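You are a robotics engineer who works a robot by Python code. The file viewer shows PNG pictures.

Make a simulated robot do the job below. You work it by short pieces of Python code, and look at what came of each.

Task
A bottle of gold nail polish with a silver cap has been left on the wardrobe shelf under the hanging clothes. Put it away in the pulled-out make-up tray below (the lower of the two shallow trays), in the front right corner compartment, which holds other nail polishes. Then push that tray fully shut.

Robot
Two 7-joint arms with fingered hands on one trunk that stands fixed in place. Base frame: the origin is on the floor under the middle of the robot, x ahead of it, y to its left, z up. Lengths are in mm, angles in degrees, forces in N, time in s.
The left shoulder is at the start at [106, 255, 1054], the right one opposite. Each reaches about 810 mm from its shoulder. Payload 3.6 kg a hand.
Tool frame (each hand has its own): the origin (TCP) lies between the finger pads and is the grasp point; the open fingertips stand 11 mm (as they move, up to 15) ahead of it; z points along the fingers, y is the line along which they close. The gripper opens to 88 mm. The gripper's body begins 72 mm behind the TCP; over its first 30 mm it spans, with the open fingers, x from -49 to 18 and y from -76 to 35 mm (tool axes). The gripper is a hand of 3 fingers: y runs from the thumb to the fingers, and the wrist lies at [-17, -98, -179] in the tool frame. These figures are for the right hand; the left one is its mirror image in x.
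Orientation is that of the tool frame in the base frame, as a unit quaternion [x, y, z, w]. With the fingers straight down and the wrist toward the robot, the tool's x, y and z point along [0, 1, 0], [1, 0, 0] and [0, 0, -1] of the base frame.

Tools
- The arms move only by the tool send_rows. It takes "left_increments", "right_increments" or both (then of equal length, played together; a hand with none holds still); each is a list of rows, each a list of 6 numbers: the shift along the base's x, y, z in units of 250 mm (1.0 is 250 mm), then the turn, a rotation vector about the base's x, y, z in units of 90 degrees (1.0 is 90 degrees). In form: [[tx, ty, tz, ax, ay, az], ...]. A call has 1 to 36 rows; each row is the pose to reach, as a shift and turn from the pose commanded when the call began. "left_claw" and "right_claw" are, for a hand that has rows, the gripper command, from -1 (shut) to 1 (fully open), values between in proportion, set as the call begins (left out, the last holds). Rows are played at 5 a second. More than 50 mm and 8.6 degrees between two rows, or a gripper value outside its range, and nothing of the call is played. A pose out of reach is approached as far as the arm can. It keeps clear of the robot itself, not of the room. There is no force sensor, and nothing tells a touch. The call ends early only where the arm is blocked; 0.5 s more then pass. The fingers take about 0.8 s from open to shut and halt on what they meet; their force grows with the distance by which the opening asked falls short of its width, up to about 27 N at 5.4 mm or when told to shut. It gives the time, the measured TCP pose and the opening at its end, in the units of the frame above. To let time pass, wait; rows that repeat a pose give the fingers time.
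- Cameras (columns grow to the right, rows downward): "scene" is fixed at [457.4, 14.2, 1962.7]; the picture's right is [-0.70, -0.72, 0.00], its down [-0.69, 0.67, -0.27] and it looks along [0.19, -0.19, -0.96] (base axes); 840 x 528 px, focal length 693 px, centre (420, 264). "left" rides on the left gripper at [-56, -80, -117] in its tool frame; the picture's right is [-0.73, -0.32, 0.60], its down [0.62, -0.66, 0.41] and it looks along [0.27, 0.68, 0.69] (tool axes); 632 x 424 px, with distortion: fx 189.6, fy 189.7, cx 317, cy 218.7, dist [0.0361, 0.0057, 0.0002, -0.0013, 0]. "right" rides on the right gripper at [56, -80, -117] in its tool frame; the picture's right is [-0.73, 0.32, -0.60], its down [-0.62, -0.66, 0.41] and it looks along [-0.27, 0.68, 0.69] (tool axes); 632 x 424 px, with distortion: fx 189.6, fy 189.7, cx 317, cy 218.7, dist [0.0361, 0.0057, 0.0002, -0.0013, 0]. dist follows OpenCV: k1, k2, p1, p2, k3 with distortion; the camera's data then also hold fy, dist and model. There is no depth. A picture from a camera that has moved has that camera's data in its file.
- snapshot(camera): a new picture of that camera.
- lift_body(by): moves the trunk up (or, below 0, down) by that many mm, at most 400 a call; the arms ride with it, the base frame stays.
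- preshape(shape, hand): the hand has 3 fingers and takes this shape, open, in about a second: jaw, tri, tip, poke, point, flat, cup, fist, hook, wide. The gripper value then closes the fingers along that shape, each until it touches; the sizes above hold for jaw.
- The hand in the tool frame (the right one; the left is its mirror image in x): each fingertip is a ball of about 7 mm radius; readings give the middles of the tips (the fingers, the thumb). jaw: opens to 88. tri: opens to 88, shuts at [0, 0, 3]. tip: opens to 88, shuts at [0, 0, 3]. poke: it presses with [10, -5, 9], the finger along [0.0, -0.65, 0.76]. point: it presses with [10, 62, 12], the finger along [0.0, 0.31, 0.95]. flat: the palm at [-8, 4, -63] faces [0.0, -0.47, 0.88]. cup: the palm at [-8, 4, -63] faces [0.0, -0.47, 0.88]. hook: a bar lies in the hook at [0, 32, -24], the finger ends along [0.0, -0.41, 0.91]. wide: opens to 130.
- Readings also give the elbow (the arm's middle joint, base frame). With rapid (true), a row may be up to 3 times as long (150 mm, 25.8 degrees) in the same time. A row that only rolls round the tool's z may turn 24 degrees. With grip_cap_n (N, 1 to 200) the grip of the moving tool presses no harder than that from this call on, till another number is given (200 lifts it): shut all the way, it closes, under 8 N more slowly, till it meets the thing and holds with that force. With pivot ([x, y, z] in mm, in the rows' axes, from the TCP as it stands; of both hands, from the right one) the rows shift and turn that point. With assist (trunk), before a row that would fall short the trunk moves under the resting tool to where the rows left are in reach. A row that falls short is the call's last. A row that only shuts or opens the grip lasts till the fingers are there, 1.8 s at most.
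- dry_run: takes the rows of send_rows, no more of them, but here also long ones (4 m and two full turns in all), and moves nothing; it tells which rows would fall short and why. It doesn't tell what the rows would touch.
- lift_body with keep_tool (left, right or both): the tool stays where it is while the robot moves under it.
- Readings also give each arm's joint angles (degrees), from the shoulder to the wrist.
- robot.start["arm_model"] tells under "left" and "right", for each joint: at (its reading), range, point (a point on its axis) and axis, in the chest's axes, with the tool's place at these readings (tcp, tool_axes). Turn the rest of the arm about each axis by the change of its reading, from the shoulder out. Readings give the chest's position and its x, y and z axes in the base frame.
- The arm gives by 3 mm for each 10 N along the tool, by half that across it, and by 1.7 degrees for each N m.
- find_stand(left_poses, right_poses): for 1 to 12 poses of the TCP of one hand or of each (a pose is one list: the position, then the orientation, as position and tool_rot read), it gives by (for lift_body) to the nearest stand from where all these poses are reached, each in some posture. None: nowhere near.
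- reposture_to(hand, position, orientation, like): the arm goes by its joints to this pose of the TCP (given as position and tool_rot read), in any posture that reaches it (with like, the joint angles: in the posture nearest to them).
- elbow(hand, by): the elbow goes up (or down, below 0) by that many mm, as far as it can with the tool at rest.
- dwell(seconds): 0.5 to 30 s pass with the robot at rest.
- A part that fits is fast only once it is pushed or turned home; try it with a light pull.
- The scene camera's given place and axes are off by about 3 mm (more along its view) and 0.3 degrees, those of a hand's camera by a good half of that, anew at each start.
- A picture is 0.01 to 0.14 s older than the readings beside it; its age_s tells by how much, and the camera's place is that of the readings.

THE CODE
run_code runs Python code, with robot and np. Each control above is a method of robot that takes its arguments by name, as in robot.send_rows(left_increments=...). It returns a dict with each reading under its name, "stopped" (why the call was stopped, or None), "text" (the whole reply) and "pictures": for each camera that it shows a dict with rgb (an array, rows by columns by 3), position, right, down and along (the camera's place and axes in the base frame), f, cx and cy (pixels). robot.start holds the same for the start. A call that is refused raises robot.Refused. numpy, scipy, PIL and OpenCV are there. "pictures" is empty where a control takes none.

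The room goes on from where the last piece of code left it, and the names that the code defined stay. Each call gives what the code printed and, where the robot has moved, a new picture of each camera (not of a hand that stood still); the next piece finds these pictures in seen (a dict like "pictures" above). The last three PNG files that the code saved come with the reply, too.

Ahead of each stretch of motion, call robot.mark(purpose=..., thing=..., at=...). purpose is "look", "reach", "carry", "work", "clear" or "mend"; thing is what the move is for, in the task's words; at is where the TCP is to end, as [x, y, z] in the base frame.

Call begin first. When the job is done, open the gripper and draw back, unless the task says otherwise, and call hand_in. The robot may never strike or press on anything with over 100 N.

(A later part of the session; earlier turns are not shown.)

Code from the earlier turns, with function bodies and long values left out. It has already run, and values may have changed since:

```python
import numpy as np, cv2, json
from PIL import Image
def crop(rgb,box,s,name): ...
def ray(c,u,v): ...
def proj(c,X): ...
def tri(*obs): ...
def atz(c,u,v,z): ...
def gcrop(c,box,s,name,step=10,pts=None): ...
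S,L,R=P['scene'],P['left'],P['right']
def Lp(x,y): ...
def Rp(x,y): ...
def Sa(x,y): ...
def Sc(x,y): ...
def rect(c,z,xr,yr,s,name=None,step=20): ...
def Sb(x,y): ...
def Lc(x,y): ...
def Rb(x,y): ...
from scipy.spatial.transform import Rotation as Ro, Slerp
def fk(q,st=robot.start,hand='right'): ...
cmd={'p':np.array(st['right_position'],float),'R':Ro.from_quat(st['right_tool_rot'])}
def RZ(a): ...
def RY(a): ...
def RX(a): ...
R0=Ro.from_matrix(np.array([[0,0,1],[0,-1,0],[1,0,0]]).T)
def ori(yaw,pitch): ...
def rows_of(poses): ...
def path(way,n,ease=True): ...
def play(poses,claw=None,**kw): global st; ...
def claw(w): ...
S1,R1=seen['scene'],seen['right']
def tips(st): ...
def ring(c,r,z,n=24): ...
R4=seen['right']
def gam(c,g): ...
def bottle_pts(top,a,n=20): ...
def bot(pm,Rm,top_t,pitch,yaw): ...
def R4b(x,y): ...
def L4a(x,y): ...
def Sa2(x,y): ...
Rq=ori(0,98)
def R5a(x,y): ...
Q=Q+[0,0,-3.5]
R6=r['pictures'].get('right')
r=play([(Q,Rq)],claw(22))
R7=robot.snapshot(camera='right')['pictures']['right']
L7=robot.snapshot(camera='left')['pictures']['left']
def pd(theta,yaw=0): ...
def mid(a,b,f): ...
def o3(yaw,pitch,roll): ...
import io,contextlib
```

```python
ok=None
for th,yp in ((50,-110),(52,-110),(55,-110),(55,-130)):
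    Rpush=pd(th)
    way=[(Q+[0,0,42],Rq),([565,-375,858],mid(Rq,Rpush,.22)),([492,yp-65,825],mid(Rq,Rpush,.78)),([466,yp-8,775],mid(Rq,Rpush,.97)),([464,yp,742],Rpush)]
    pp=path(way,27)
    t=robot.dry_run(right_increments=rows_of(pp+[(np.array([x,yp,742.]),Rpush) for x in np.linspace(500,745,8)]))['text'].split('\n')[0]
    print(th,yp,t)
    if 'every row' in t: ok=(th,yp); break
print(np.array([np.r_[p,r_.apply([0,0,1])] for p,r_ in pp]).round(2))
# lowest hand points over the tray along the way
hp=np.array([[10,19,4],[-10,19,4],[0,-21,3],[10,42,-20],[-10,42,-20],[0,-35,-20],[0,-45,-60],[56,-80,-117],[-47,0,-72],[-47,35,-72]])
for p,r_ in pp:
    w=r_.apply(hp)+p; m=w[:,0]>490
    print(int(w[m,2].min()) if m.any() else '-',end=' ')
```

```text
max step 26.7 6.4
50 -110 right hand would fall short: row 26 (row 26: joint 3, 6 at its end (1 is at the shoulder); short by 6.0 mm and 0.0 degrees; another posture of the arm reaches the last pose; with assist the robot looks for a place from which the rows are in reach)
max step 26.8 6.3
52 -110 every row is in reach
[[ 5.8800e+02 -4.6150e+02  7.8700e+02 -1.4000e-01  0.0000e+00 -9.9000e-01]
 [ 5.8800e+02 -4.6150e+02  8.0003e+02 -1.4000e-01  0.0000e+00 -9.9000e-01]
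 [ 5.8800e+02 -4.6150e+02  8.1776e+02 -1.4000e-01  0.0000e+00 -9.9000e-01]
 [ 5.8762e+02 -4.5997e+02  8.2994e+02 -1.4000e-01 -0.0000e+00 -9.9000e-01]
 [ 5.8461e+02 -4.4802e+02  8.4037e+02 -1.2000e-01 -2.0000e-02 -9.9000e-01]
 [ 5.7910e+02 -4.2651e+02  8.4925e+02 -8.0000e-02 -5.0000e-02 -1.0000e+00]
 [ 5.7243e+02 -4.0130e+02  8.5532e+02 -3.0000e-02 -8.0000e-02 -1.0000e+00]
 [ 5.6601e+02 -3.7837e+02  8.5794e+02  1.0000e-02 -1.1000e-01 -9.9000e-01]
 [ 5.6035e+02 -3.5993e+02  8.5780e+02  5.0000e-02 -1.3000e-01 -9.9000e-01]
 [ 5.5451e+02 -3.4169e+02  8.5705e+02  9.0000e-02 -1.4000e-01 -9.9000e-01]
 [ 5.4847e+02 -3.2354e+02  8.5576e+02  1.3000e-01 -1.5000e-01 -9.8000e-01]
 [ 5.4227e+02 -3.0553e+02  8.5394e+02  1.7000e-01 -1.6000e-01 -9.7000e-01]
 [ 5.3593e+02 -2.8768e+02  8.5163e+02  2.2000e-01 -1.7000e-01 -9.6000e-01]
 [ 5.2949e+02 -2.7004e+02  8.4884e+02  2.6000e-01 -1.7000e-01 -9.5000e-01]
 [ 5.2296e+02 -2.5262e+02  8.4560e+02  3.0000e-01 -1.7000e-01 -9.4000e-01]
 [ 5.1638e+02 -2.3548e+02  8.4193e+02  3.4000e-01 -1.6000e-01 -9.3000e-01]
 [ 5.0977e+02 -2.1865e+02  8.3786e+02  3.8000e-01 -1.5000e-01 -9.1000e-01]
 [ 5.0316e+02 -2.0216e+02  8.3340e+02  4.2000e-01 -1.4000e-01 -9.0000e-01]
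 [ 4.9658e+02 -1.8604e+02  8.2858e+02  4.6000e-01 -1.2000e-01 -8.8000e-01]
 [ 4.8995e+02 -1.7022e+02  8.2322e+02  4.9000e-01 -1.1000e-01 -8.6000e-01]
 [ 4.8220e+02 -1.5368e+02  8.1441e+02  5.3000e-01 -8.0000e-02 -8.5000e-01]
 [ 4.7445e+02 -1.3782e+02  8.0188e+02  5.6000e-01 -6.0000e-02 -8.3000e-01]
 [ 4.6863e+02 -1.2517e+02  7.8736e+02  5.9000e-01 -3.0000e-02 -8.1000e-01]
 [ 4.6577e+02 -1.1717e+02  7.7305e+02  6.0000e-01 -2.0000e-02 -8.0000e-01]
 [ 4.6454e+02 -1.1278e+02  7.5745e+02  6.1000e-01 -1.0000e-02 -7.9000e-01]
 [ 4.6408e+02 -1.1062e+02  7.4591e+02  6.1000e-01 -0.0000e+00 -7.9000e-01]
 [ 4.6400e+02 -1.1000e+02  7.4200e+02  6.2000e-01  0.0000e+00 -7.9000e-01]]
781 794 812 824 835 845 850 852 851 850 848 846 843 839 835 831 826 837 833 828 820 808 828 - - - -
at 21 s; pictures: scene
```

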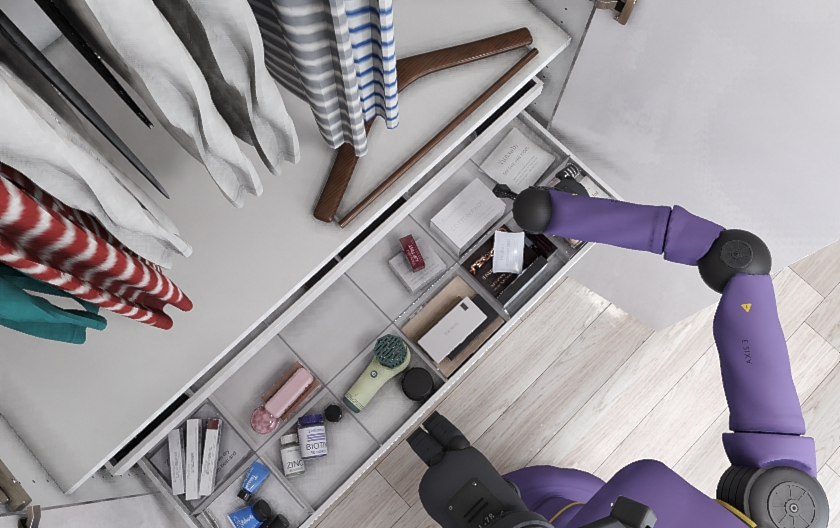

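```python
robot.mark(purpose='clear',thing='gold nail polish bottle',at=[588,-461,828])
r=play(path([(Q+[0,0,45],Rq)],4))
R8=robot.snapshot(camera='right')['pictures']['right']
gcrop(gam(R8,0.8),(190,170,380,370),6,'a.png')
th,yp=54,-110; Rpush=pd(th)
way=[([565,-385,855],mid(Rq,Rpush,.2)),([494,yp-65,825],mid(Rq,Rpush,.78)),([470,yp-8,775],mid(Rq,Rpush,.97)),([468,yp,742],Rpush)]
pp=path(way,23)
t=robot.dry_run(right_increments=rows_of(pp+[(np.array([x,yp,742.]),Rpush) for x in np.linspace(500,745,8)]))['text'].split('\n')[0]; print(t)
```

```text
max step 13.4 0.0
stopped None
time_s: 22.6
left_position: [413.2, -0.3, 1327.4]
left_tool_rot: [0.707, 0.707, 0.0, -0.002]
left_gripper_width: 87.8
left_shape: jaw
left_fingertips: [[-10.4, 51.1, 2.6], [10.6, 50.8, 2.7], [-0.4, -50.5, 1.0]]
left_joint angles: [159.5, 1.1, -72.1, 58.3, 98.2, -115.4, 62.1]
left_elbow: [270.2, 230.3, 1318.0]
right_position: [586.3, -458.8, 829.9]
right_tool_rot: [0.997, 0.001, -0.072, 0.003]
right_gripper_width: 22.9
right_shape: jaw
right_fingertips: [[10.2, 18.0, 3.8], [-9.6, 18.2, 2.5], [-0.1, -19.9, 1.5]]
right_joint angles: [109.5, 48.9, -108.6, 79.6, 67.7, -102.2, 116.5]
right_elbow: [331.8, -472.5, 1073.2]
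right joints allow a turn about the tool's z of: [60.0, -180.0]
trunk travel left (down, up): [-199.0, 558.0]
chest position: [90.6, -1.8, 1058.4]
chest axes: [[0.9738, 0.0002, -0.2275], [0.0, 1.0, 0.001], [0.2275, -0.001, 0.9738]]
err [-1.7  2.7  2.4] [-0.3  0.3  0.1]
max step 23.5 5.8
every row is in reach
at 23 s; pictures: scene, right, a.png
```

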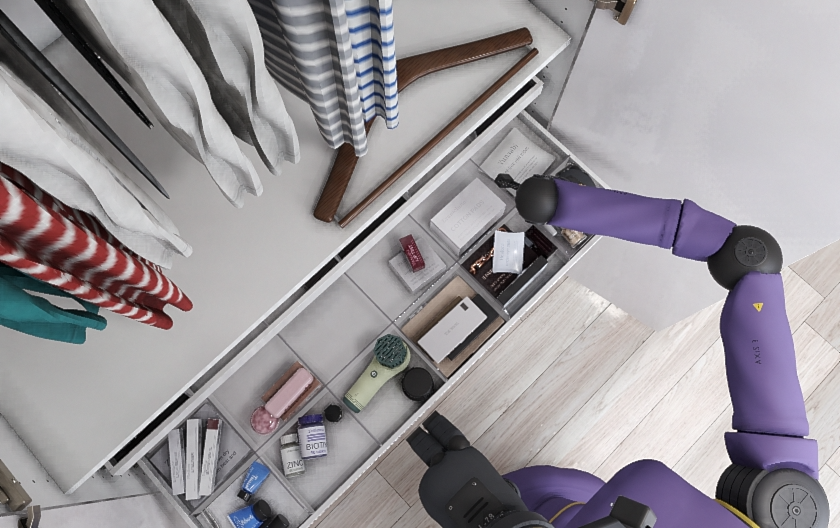

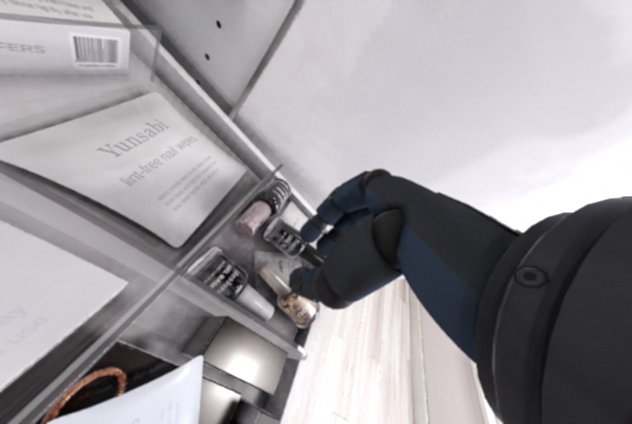

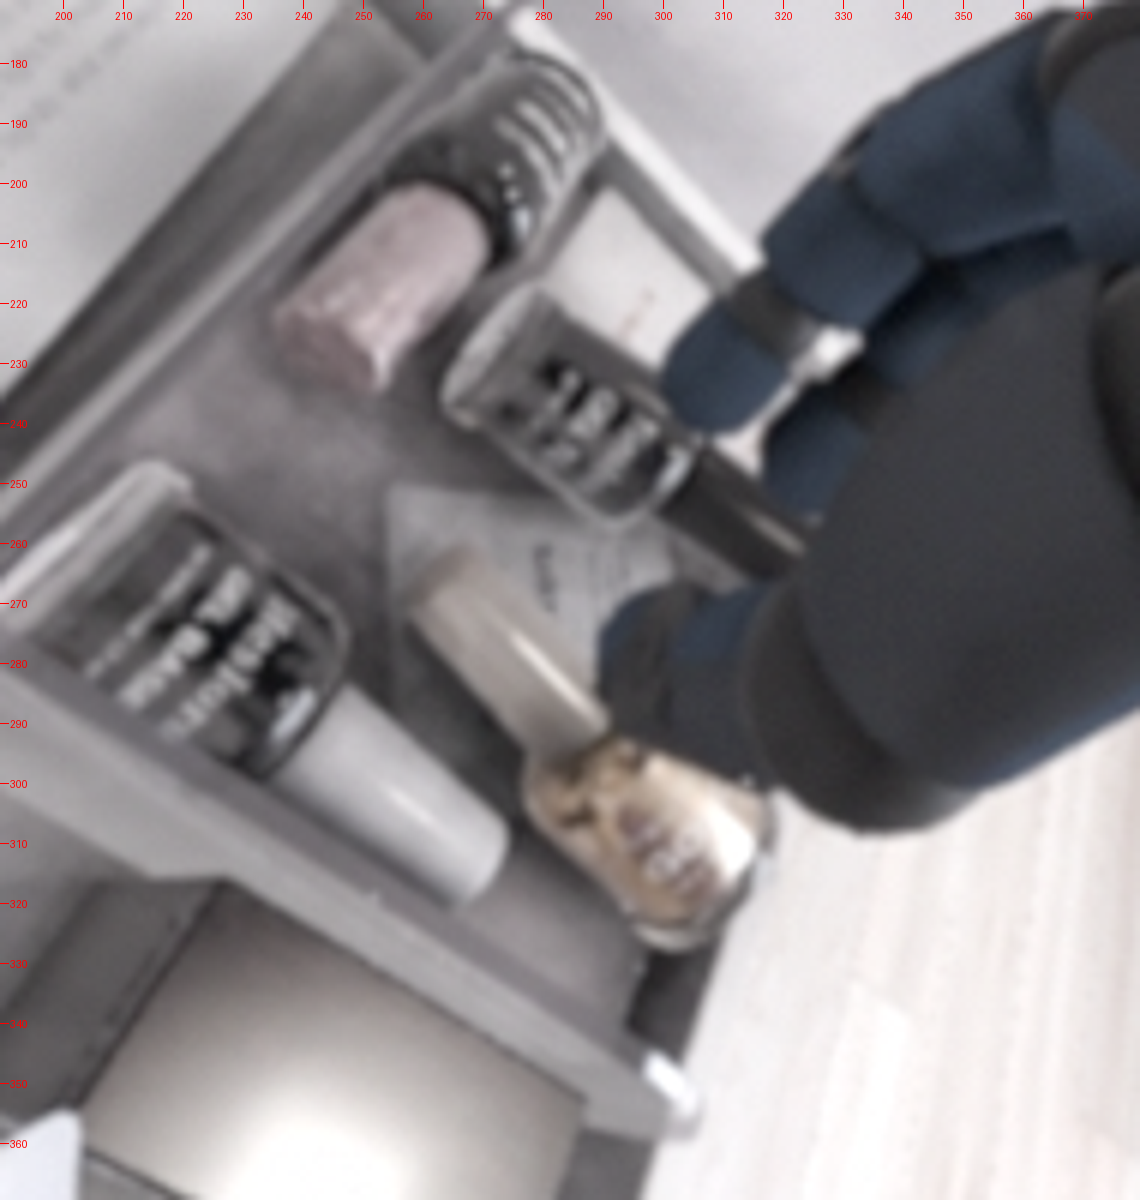

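```python
robot.mark(purpose='reach',thing='front of the make-up tray',at=[482,-110,742])
r=play(pp,-1,grip_cap_n=200)
S9=robot.snapshot(camera='scene')['pictures']['scene']; R9=robot.snapshot(camera='right')['pictures']['right']; L9=robot.snapshot(camera='left')['pictures']['left']
W=Image.new('RGB',(1320,600)); W.paste(rect(S,765,(490,690),(-600,-380),3),(0,0)); W.paste(rect(S9,765,(490,690),(-600,-380),3),(660,0)); W.save('a.png')
pts=[[504,y,z] for y in range(-500,300,20) for z in (734,769)]+[[754,y,z] for y in range(-560,340,40) for z in (862,897)]
gcrop(gam(R9,0.8),(0,0,632,424),2,'b.png',50,pts=pts)
```

```text
stopped None
time_s: 28.3
left_position: [414.4, 1.0, 1329.4]
left_tool_rot: [0.707, 0.707, 0.0, -0.002]
left_gripper_width: 87.8
left_shape: jaw
left_fingertips: [[-10.4, 51.1, 2.6], [10.6, 50.8, 2.7], [-0.4, -50.5, 1.0]]
left_joint angles: [159.8, 1.0, -72.1, 57.9, 98.1, -115.5, 61.8]
left_elbow: [269.8, 232.3, 1318.0]
right_position: [467.2, -106.7, 742.6]
right_tool_rot: [0.673, 0.672, 0.218, 0.221]
right_gripper_width: 0.0
right_shape: jaw
right_fingertips: [[10.2, 0.8, 2.2], [-9.8, 0.9, 2.7], [0.1, -1.9, 0.0]]
right_joint angles: [92.3, 20.9, -133.1, 129.4, -9.9, -109.7, 126.8]
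right_elbow: [396.4, -345.7, 979.4]
right joints allow a turn about the tool's z of: [10.0, -110.0]
trunk travel left (down, up): [-199.0, 558.0]
chest position: [91.0, -0.5, 1057.1]
chest axes: [[0.9735, 0.0001, -0.2286], [0.0, 1.0, 0.0004], [0.2286, -0.0004, 0.9735]]
err [-0.8  3.3  0.6] [-0.2 -0.2 -0.2]
at 28 s; pictures: scene, right, a.png, b.png
```

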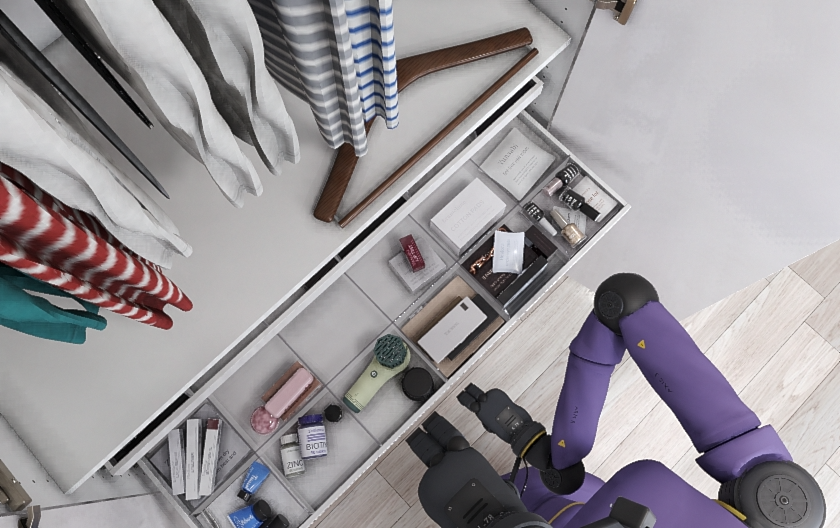

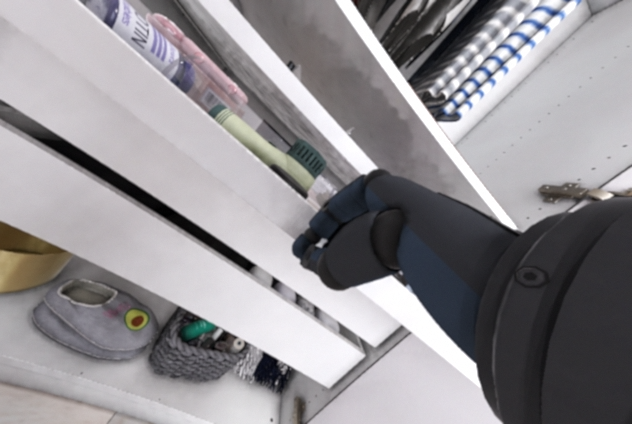

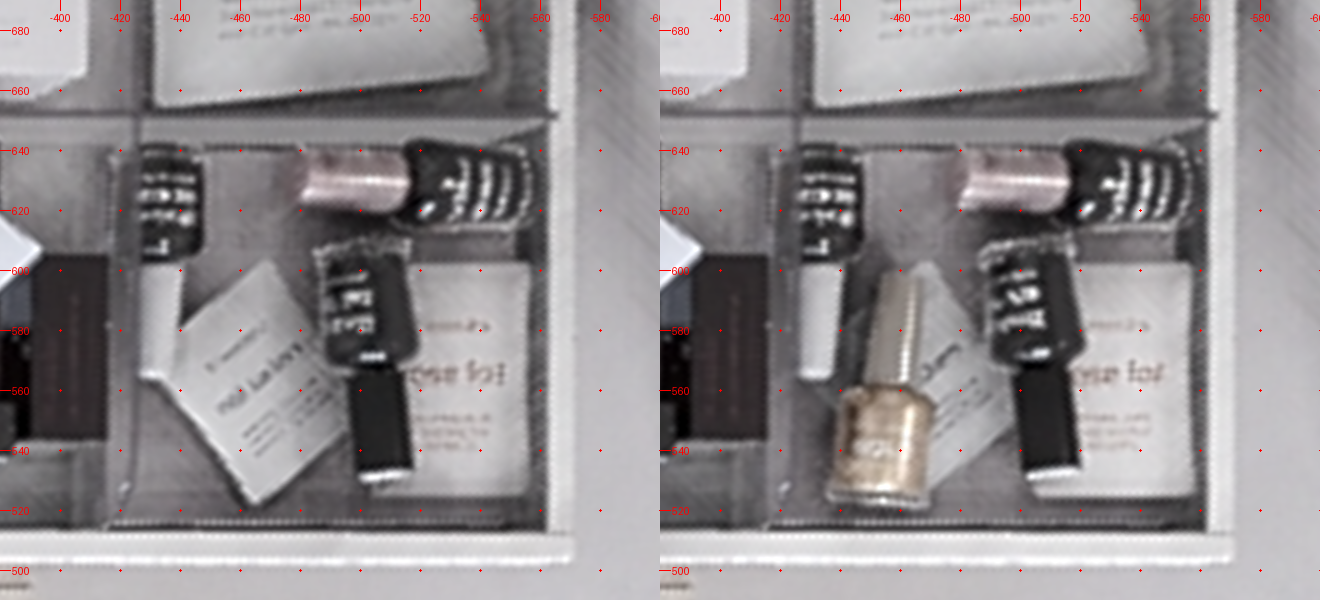

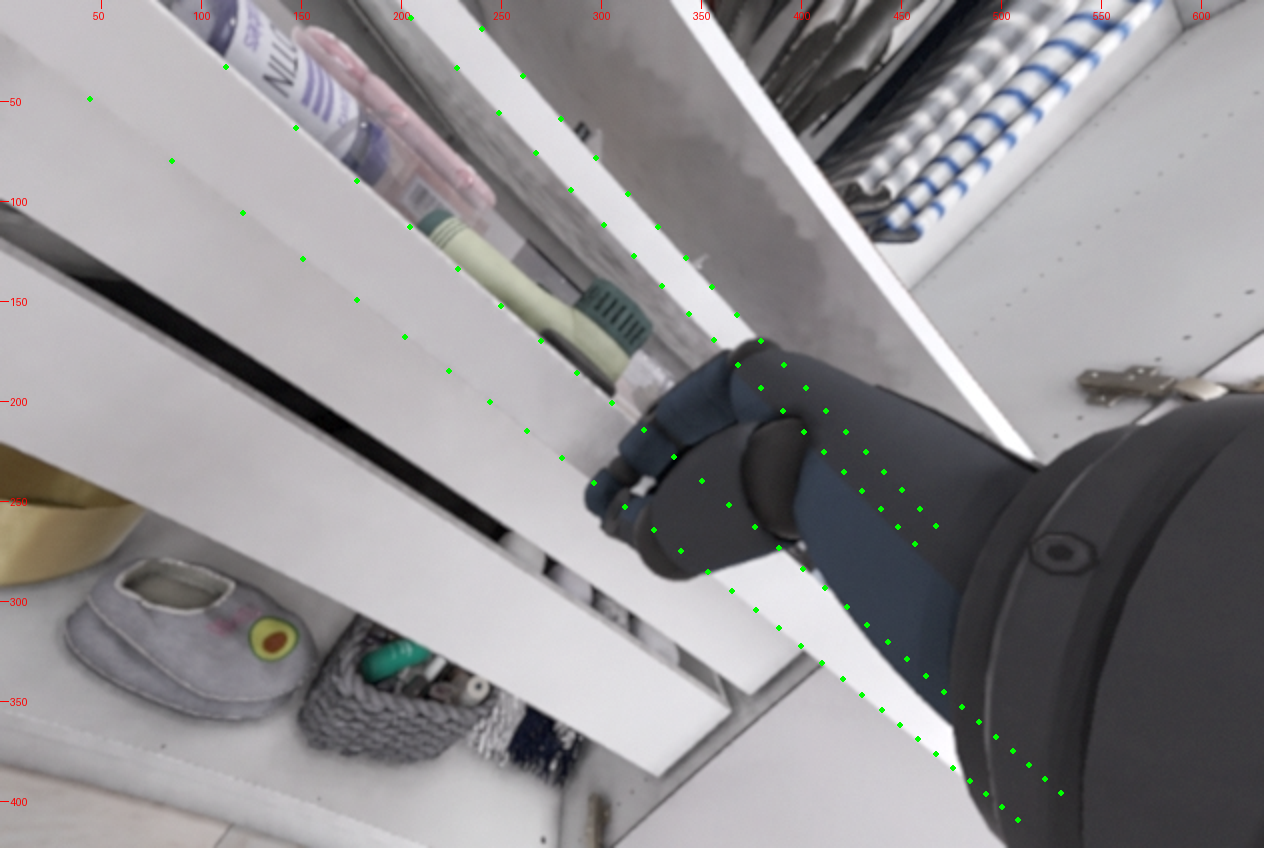

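```python
def aty(c,u,v,y):
    o,d=ray(c,u,v);return (o+d*(y-o[1])/d[1]).round(1)
print('drawer corners',aty(R9,376,347,-570),aty(R9,365,356,-570),aty(R9,330,388,-570))
xs=[472,478,485,493,503,516,532,550,569,588,607,626,645,663,680,695,708,718,725,729]
pp=[(np.array([x,-110,min(748,742+2.0*(i+1))]),Rpush) for i,x in enumerate(xs)]
t=robot.dry_run(right_increments=rows_of(pp))['text'].split('\n')[0]; print(t)
if 'every row' in t:
    robot.mark(purpose='work',thing='make-up tray, push shut',at=[742,-110,748])
    r=play(pp)
    S10=robot.snapshot(camera='scene')['pictures']['scene']; R10=robot.snapshot(camera='right')['pictures']['right']; L10=robot.snapshot(camera='left')['pictures']['left']
    pts=[[754,y,z] for y in range(-560,340,20) for z in (734,769,862,897)]
    gcrop(gam(R10,0.8),(0,0,632,424),2,'a.png',50,pts=pts)
    gcrop(L10,(300,40,600,300),4,'b.png',20)
    rect(S10,769,(650,850),(-650,400),1.4,'c.png',50)
```

```text
drawer corners [ 747.2 -570.   546.1] [ 748.7 -570.   501. ] [ 747.3 -570.   347.6]
every row is in reach
stopped None
time_s: 32.8
left_position: [414.4, 1.0, 1329.5]
left_tool_rot: [0.707, 0.707, 0.0, -0.002]
left_gripper_width: 87.8
left_shape: jaw
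left_fingertips: [[-10.4, 51.1, 2.6], [10.6, 50.8, 2.7], [-0.4, -50.5, 1.0]]
left_joint angles: [159.8, 1.0, -72.0, 57.9, 98.1, -115.5, 61.9]
left_elbow: [269.8, 232.3, 1318.0]
right_position: [728.3, -108.0, 748.7]
right_tool_rot: [0.673, 0.672, 0.218, 0.221]
right_gripper_width: 0.0
right_shape: jaw
right_fingertips: [[9.5, -0.3, 2.4], [-10.2, -0.1, 1.7], [0.1, -1.9, 0.0]]
right_joint angles: [91.9, 19.5, -114.3, 78.7, -3.0, -58.8, 114.3]
right_elbow: [401.4, -334.2, 983.4]
right joints allow a turn about the tool's z of: [110.0, -140.0]
trunk travel left (down, up): [-199.0, 558.0]
chest position: [91.4, -0.5, 1057.1]
chest axes: [[0.9735, 0.0001, -0.2289], [0.0, 1.0, 0.0004], [0.2289, -0.0004, 0.9735]]
err [-0.7  2.   0.7] [-0.2 -0.2 -0.2]
at 33 s; pictures: scene, right, a.png, b.png, c.png
```

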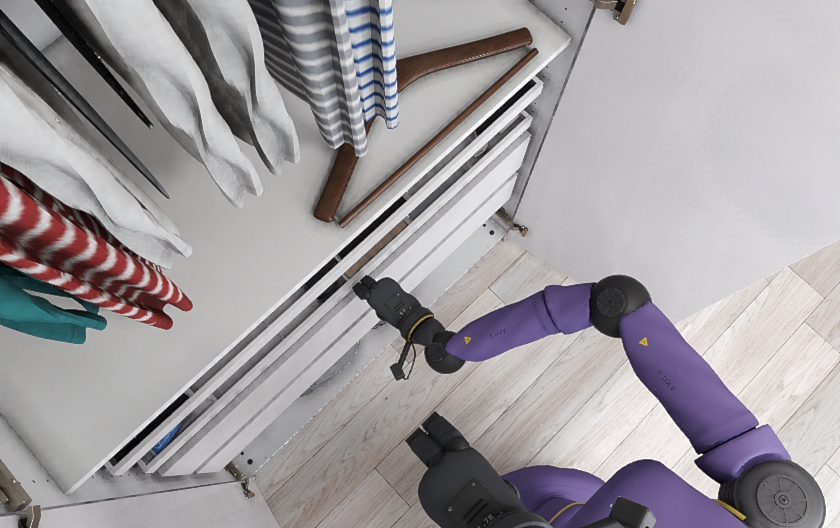

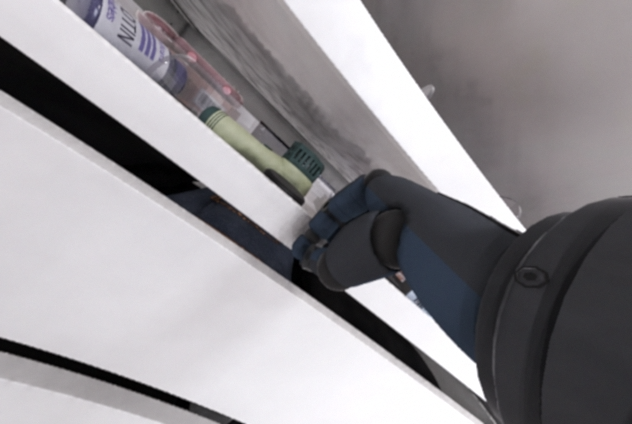

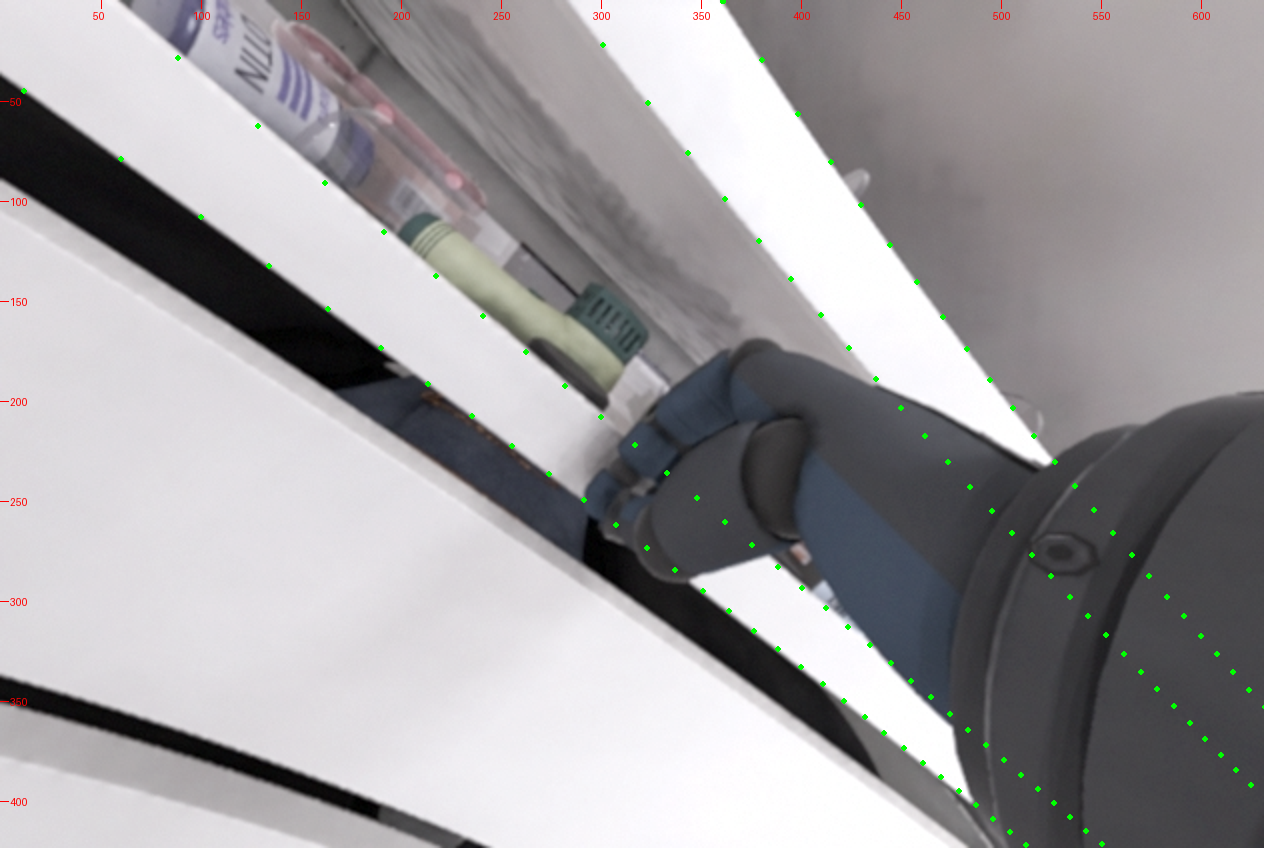

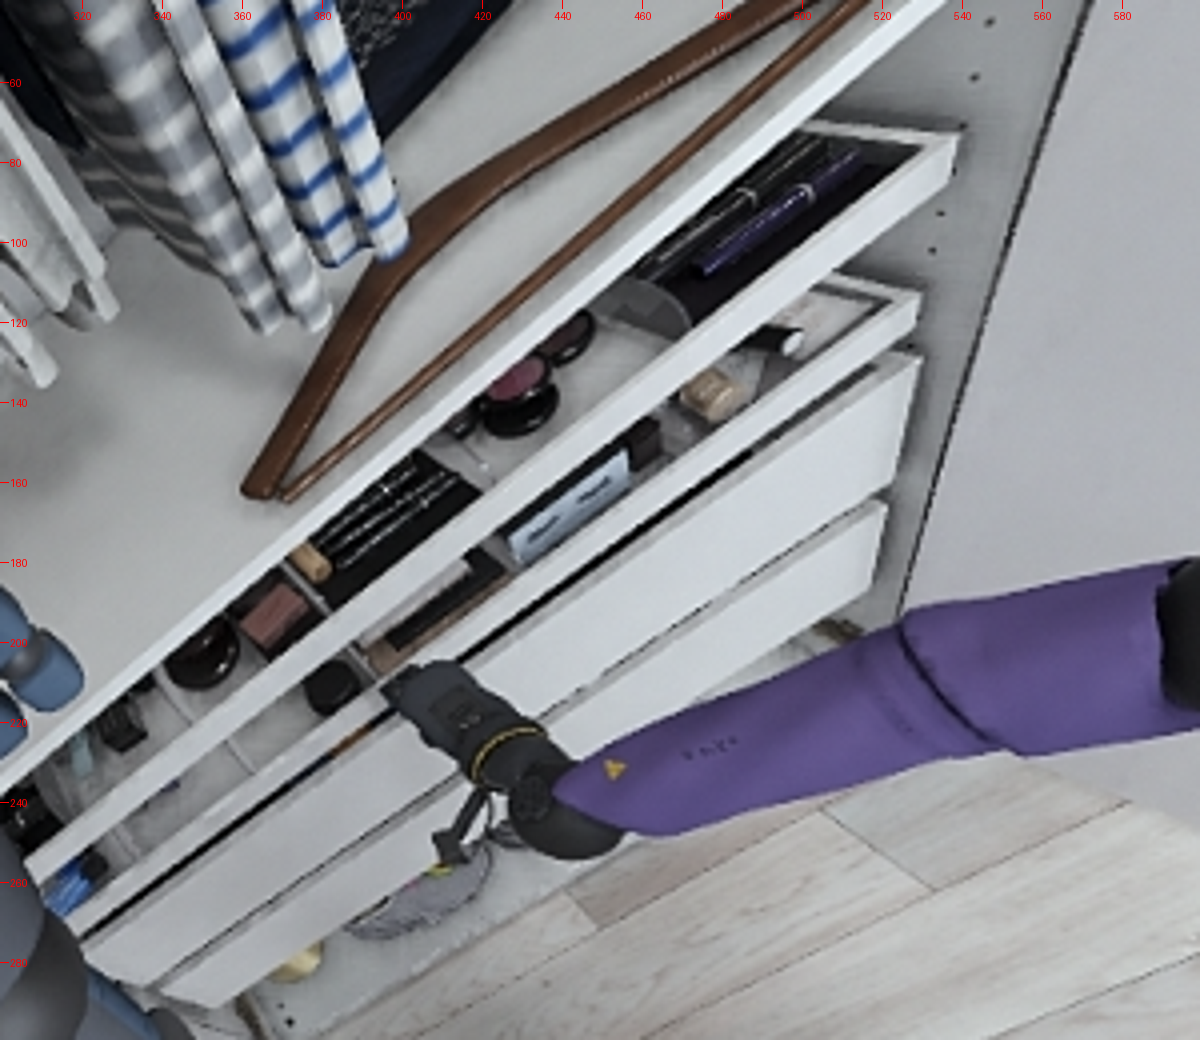

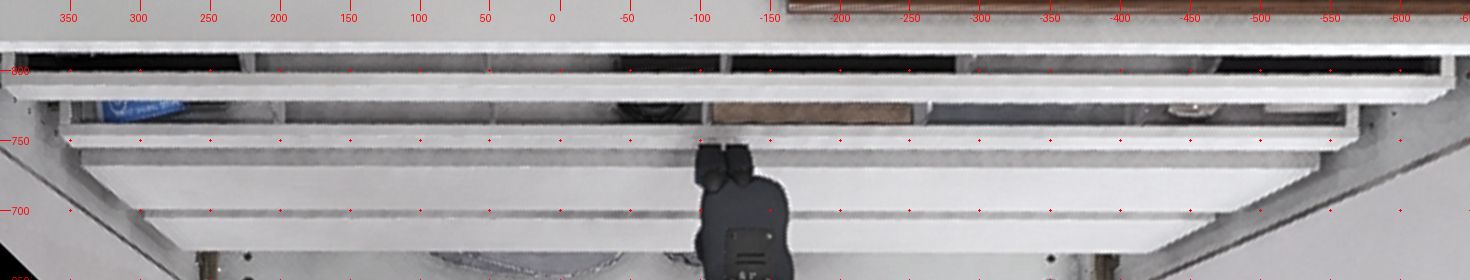

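```python
from scipy.ndimage import map_coordinates
import matplotlib; matplotlib.use('Agg')
def profile(c,z,ys,xs):
    g=c['rgb'].astype(float).mean(2); out=[]
    for x in xs:
        uv=proj(c,[[x,y,z] for y in ys]); out.append(map_coordinates(g,[uv[:,1],uv[:,0]],order=1).mean())
    return np.array(out)
def edges(c,z,ys,xs,n=4):
    p=profile(c,z,ys,xs); g=np.gradient(p,xs); a=np.abs(g)
    idx=[i for i in range(1,len(a)-1) if a[i]>=a[i-1] and a[i]>a[i+1]]; idx=sorted(idx,key=lambda i:-a[i])[:n]
    return [(float(xs[i]),round(float(g[i]),1)) for i in sorted(idx)]
def report(Sc_,Lc_):
    xs=np.arange(725,780,0.25)
    for nm,c in (('scene',Sc_),('left',Lc_)):
        for ys in (np.arange(-520,-300,2.),np.arange(0,200,2.)):
            print(nm,int(ys[0]),'lower',edges(c,769,ys,xs),'| upper',edges(c,897,ys,xs))
try:
    report(S10,L10)
except Exception as e: print(e)
W=Image.new('RGB',(1400,700))
W.paste(rect(S10,769,(700,800),(-600,-460),5),(0,0)); W.paste(rect(S10,897,(700,800),(-600,-460),5),(700,0)); W.crop((0,0,1400,500)).save('a.png')
W.paste(rect(L10,769,(700,800),(-600,-460),5),(0,0)); W.paste(rect(L10,897,(700,800),(-600,-460),5),(700,0)); W.crop((0,0,1400,500)).save('b.png')
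```

```text
Traceback (most recent call last):
  File "code28", line 3, in <module>
    import matplotlib; matplotlib.use('Agg')
    ^^^^^^^^^^^^^^^^^
ModuleNotFoundError: No module named 'matplotlib'
at 33 s; pictures: none, as the robot has not moved
```

```python
from scipy.ndimage import map_coordinates
def profile(c,z,ys,xs):
    g=c['rgb'].astype(float).mean(2); out=[]
    for x in xs:
        uv=proj(c,[[x,y,z] for y in ys]); out.append(map_coordinates(g,[uv[:,1],uv[:,0]],order=1).mean())
    return np.array(out)
def edges(c,z,ys,xs,n=4):
    p=profile(c,z,ys,xs); g=np.gradient(p,xs); a=np.abs(g)
    idx=[i for i in range(1,len(a)-1) if a[i]>=a[i-1] and a[i]>a[i+1]]; idx=sorted(idx,key=lambda i:-a[i])[:n]
    return [(float(xs[i]),round(float(g[i]),1)) for i in sorted(idx)]
def report(Sc_,Lc_):
    xs=np.arange(725,780,0.25)
    for nm,c in (('scene',Sc_),('left',Lc_)):
        for ys in (np.arange(-520,-300,2.),np.arange(0,200,2.)):
            print(nm,int(ys[0]),'lower',edges(c,769,ys,xs),'| upper',edges(c,897,ys,xs))
report(S10,L10)
W=Image.new('RGB',(1400,500))
W.paste(rect(S10,769,(700,800),(-600,-460),5),(0,0)); W.paste(rect(S10,897,(700,800),(-600,-460),5),(700,0)); W.save('a.png')
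W.paste(rect(L10,769,(700,800),(-600,-460),5),(0,0)); W.paste(rect(L10,897,(700,800),(-600,-460),5),(700,0)); W.save('b.png')
```

```text
scene -520 lower [(730.25, -21.1), (743.25, 28.0), (760.5, -52.2), (776.75, 49.8)] | upper [(728.0, -52.6), (742.5, 52.3), (760.75, -61.5), (773.0, 67.3)]
scene 0 lower [(731.5, -19.0), (744.5, 25.6), (761.5, -43.6), (778.0, 34.8)] | upper [(729.0, -46.7), (743.75, 38.7), (761.75, -48.4), (774.5, 56.1)]
left -520 lower [(733.25, 38.0), (754.75, -3.9), (763.0, -24.3), (769.75, 5.8)] | upper [(728.25, 31.8), (734.0, -2.0), (754.0, -4.8), (762.25, -25.9)]
left 0 lower [(734.75, 27.8), (742.0, -1.9), (753.75, 1.1), (763.75, -8.0)] | upper [(729.75, 16.6), (736.75, -1.0), (763.0, -10.3), (778.0, -0.8)]
at 33 s; pictures: a.png, b.png
```

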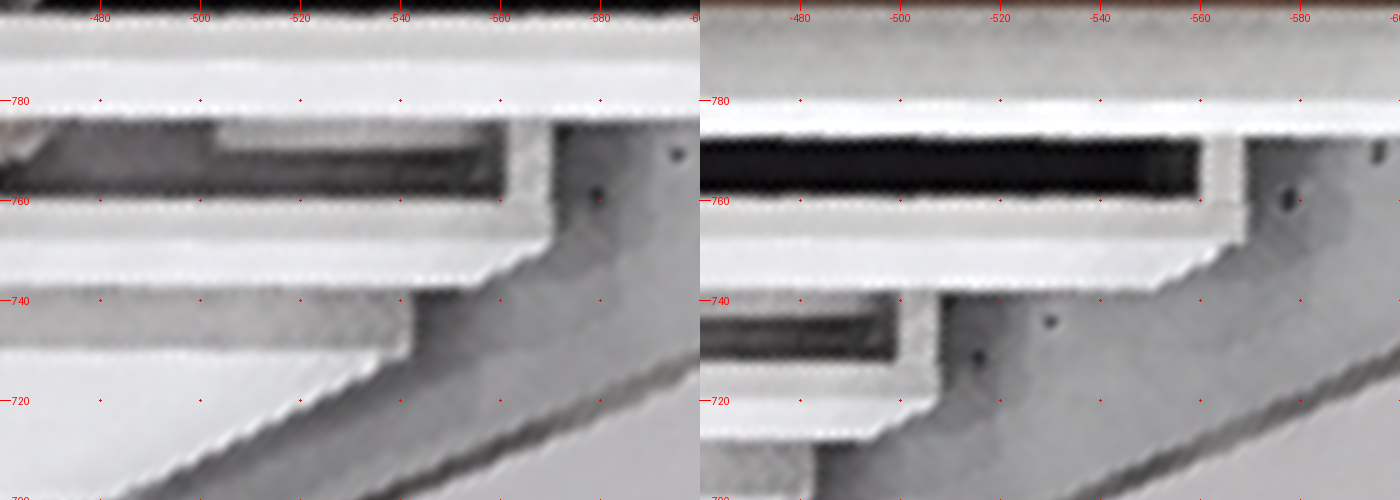

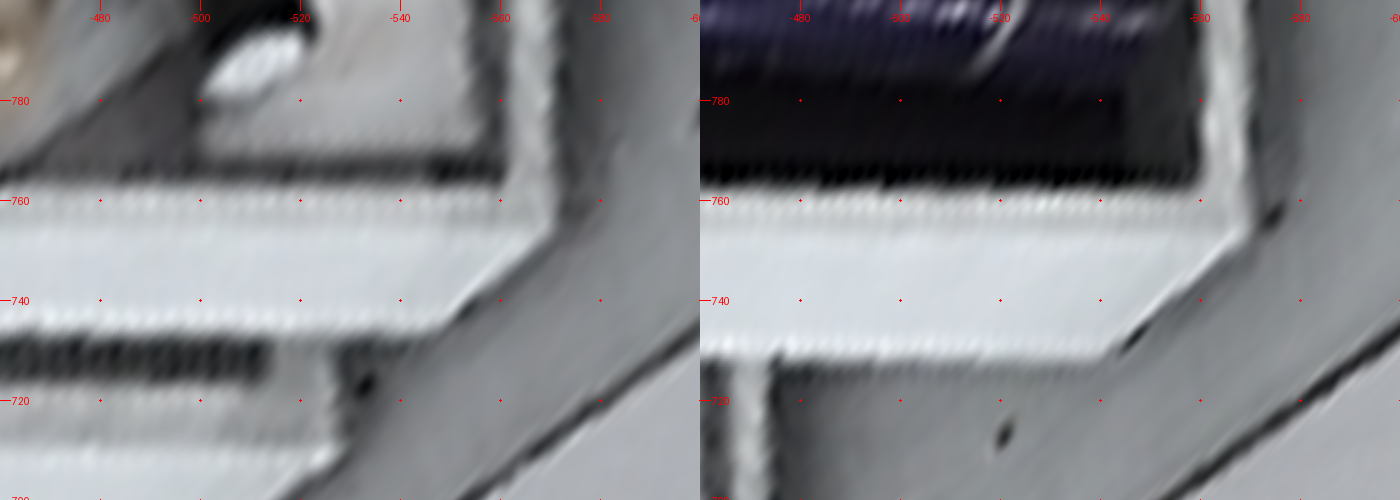

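```python
robot.mark(purpose='clear',thing='make-up tray',at=[585,-130,800])
r=robot.send_rows(right_increments=rows_of([(np.array([x,-110,z]),Rpush) for x,z in ((722,748),(706,749),(686,752),(666,757))])); cmd['p']=np.array([666,-110,757.]); print(r['stopped'],r['right_position'])
r=play([(np.array(p,float),Rpush) for p in ((648,-113,764),(628,-118,774),(608,-124,786),(593,-128,796),(585,-130,800))],1)
S11=robot.snapshot(camera='scene')['pictures']['scene']; L11=robot.snapshot(camera='left')['pictures']['left']
report(S11,L11)
gcrop(L11,(430,60,560,180),9,'a.png',20)
dd=np.abs(S11['rgb'].astype(int)-S['rgb'].astype(int)).max(2)
Image.fromarray(np.clip(dd*3,0,255).astype(np.uint8)).save('b.png')
```

```text
None [665.8, -111.4, 757.0]
stopped None
time_s: 35.5
left_position: [414.4, 0.8, 1329.4]
left_tool_rot: [0.707, 0.707, 0.0, -0.002]
left_gripper_width: 87.8
left_shape: jaw
left_fingertips: [[-10.4, 51.1, 2.6], [10.6, 50.8, 2.7], [-0.4, -50.5, 1.0]]
left_joint angles: [159.5, 1.1, -72.1, 58.4, 98.1, -115.3, 62.1]
left_elbow: [271.4, 233.6, 1321.0]
right_position: [584.4, -129.1, 800.7]
right_tool_rot: [0.672, 0.672, 0.218, 0.22]
right_gripper_width: 82.3
right_shape: jaw
right_fingertips: [[10.1, 50.9, 3.1], [-9.9, 51.7, 3.6], [0.0, -51.3, 1.1]]
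right_joint angles: [97.3, 33.5, -117.5, 119.8, -4.4, -85.1, 112.9]
right_elbow: [377.6, -402.3, 1013.6]
right joints allow a turn about the tool's z of: [70.0, -350.0]
trunk travel left (down, up): [-199.0, 558.0]
chest position: [90.1, -1.3, 1058.5]
chest axes: [[0.9739, 0.0001, -0.2272], [0.0, 1.0, 0.0005], [0.2272, -0.0005, 0.9739]]
err [-0.6  0.9  0.7] [-0.2 -0.1 -0.1]
scene -520 lower [(730.25, -20.5), (744.25, 34.9), (761.25, -52.3), (776.75, 50.4)] | upper [(728.75, -51.1), (742.5, 52.1), (760.75, -60.3), (773.0, 66.8)]
scene 0 lower [(731.75, -19.0), (745.75, 35.6), (762.25, -44.7), (778.0, 37.4)] | upper [(729.5, -48.0), (743.75, 41.3), (761.75, -48.2), (774.5, 56.2)]
left -520 lower [(733.25, 37.2), (755.0, -4.2), (762.75, -23.5), (769.5, 5.7)] | upper [(728.25, 30.6), (734.0, -2.0), (754.0, -4.1), (762.25, -25.4)]
left 0 lower [(734.75, 27.6), (742.0, -1.8), (753.75, 1.2), (763.75, -7.9)] | upper [(729.75, 16.1), (736.75, -0.9), (763.25, -10.5), (770.25, 0.9)]
at 35 s; pictures: scene, right, a.png, b.png
```

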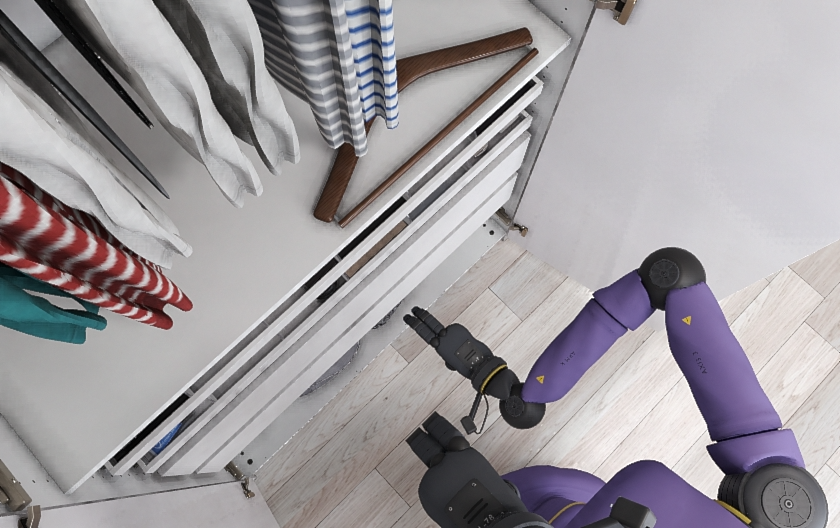

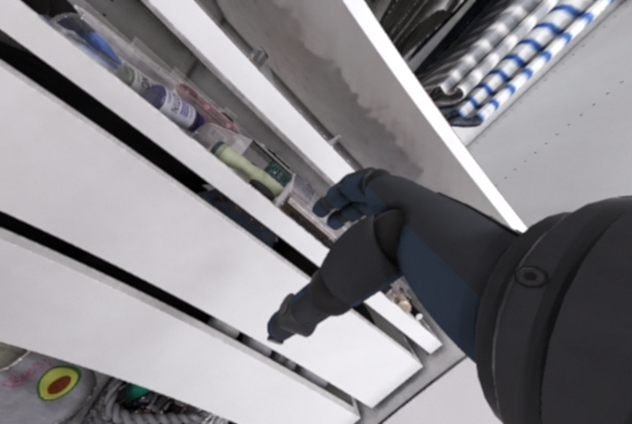

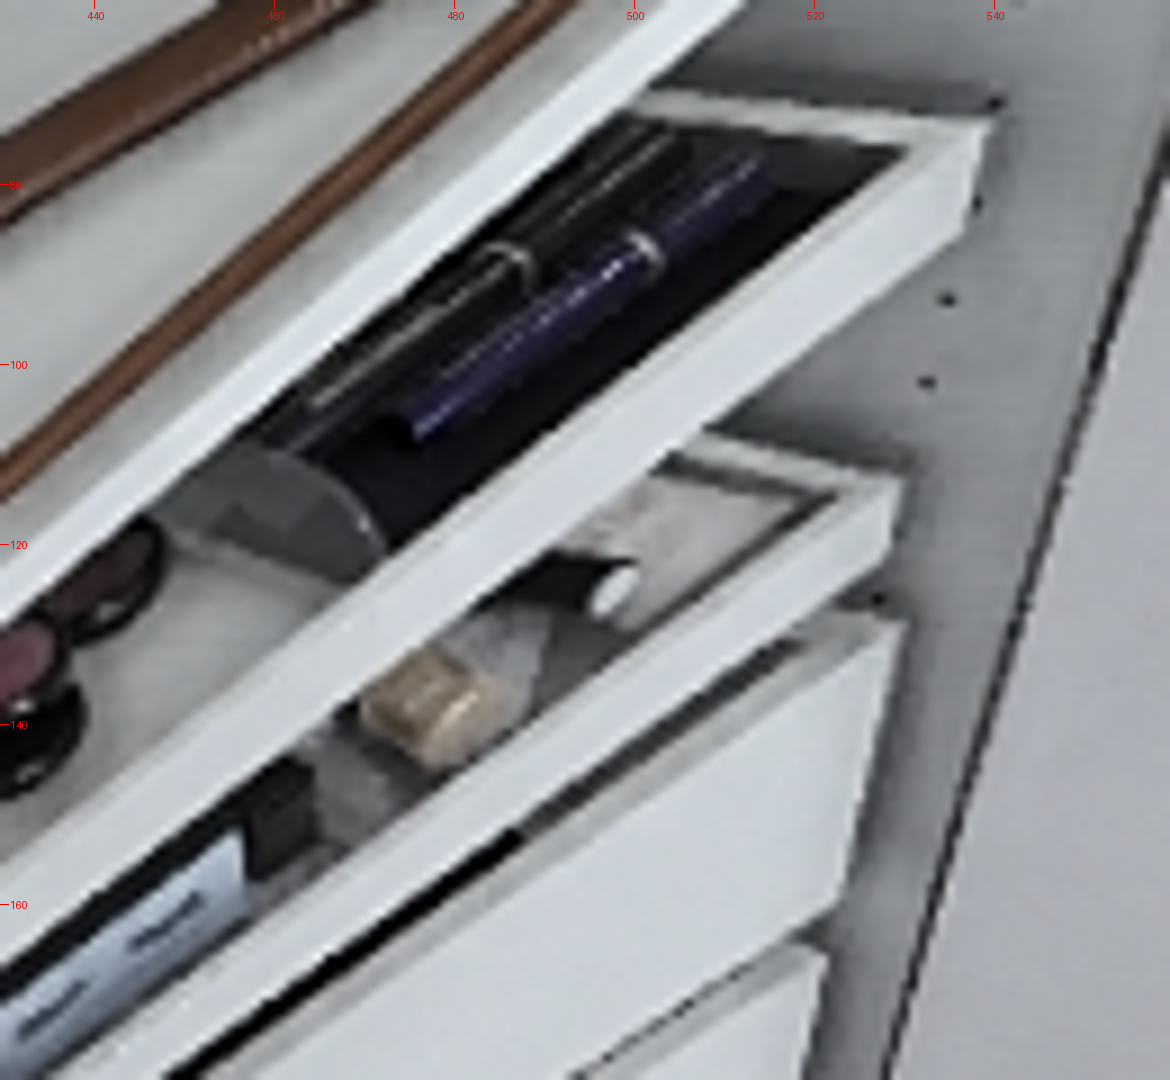

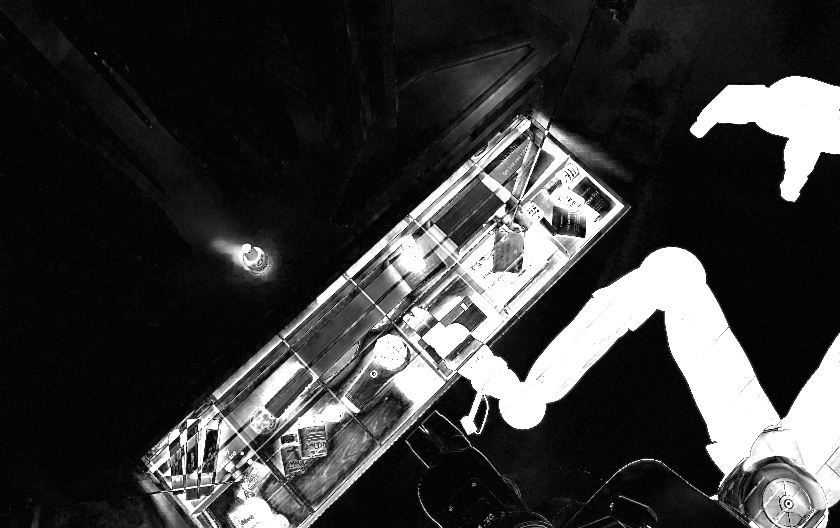

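Request:
hand_in()

```text
Handed in.
```

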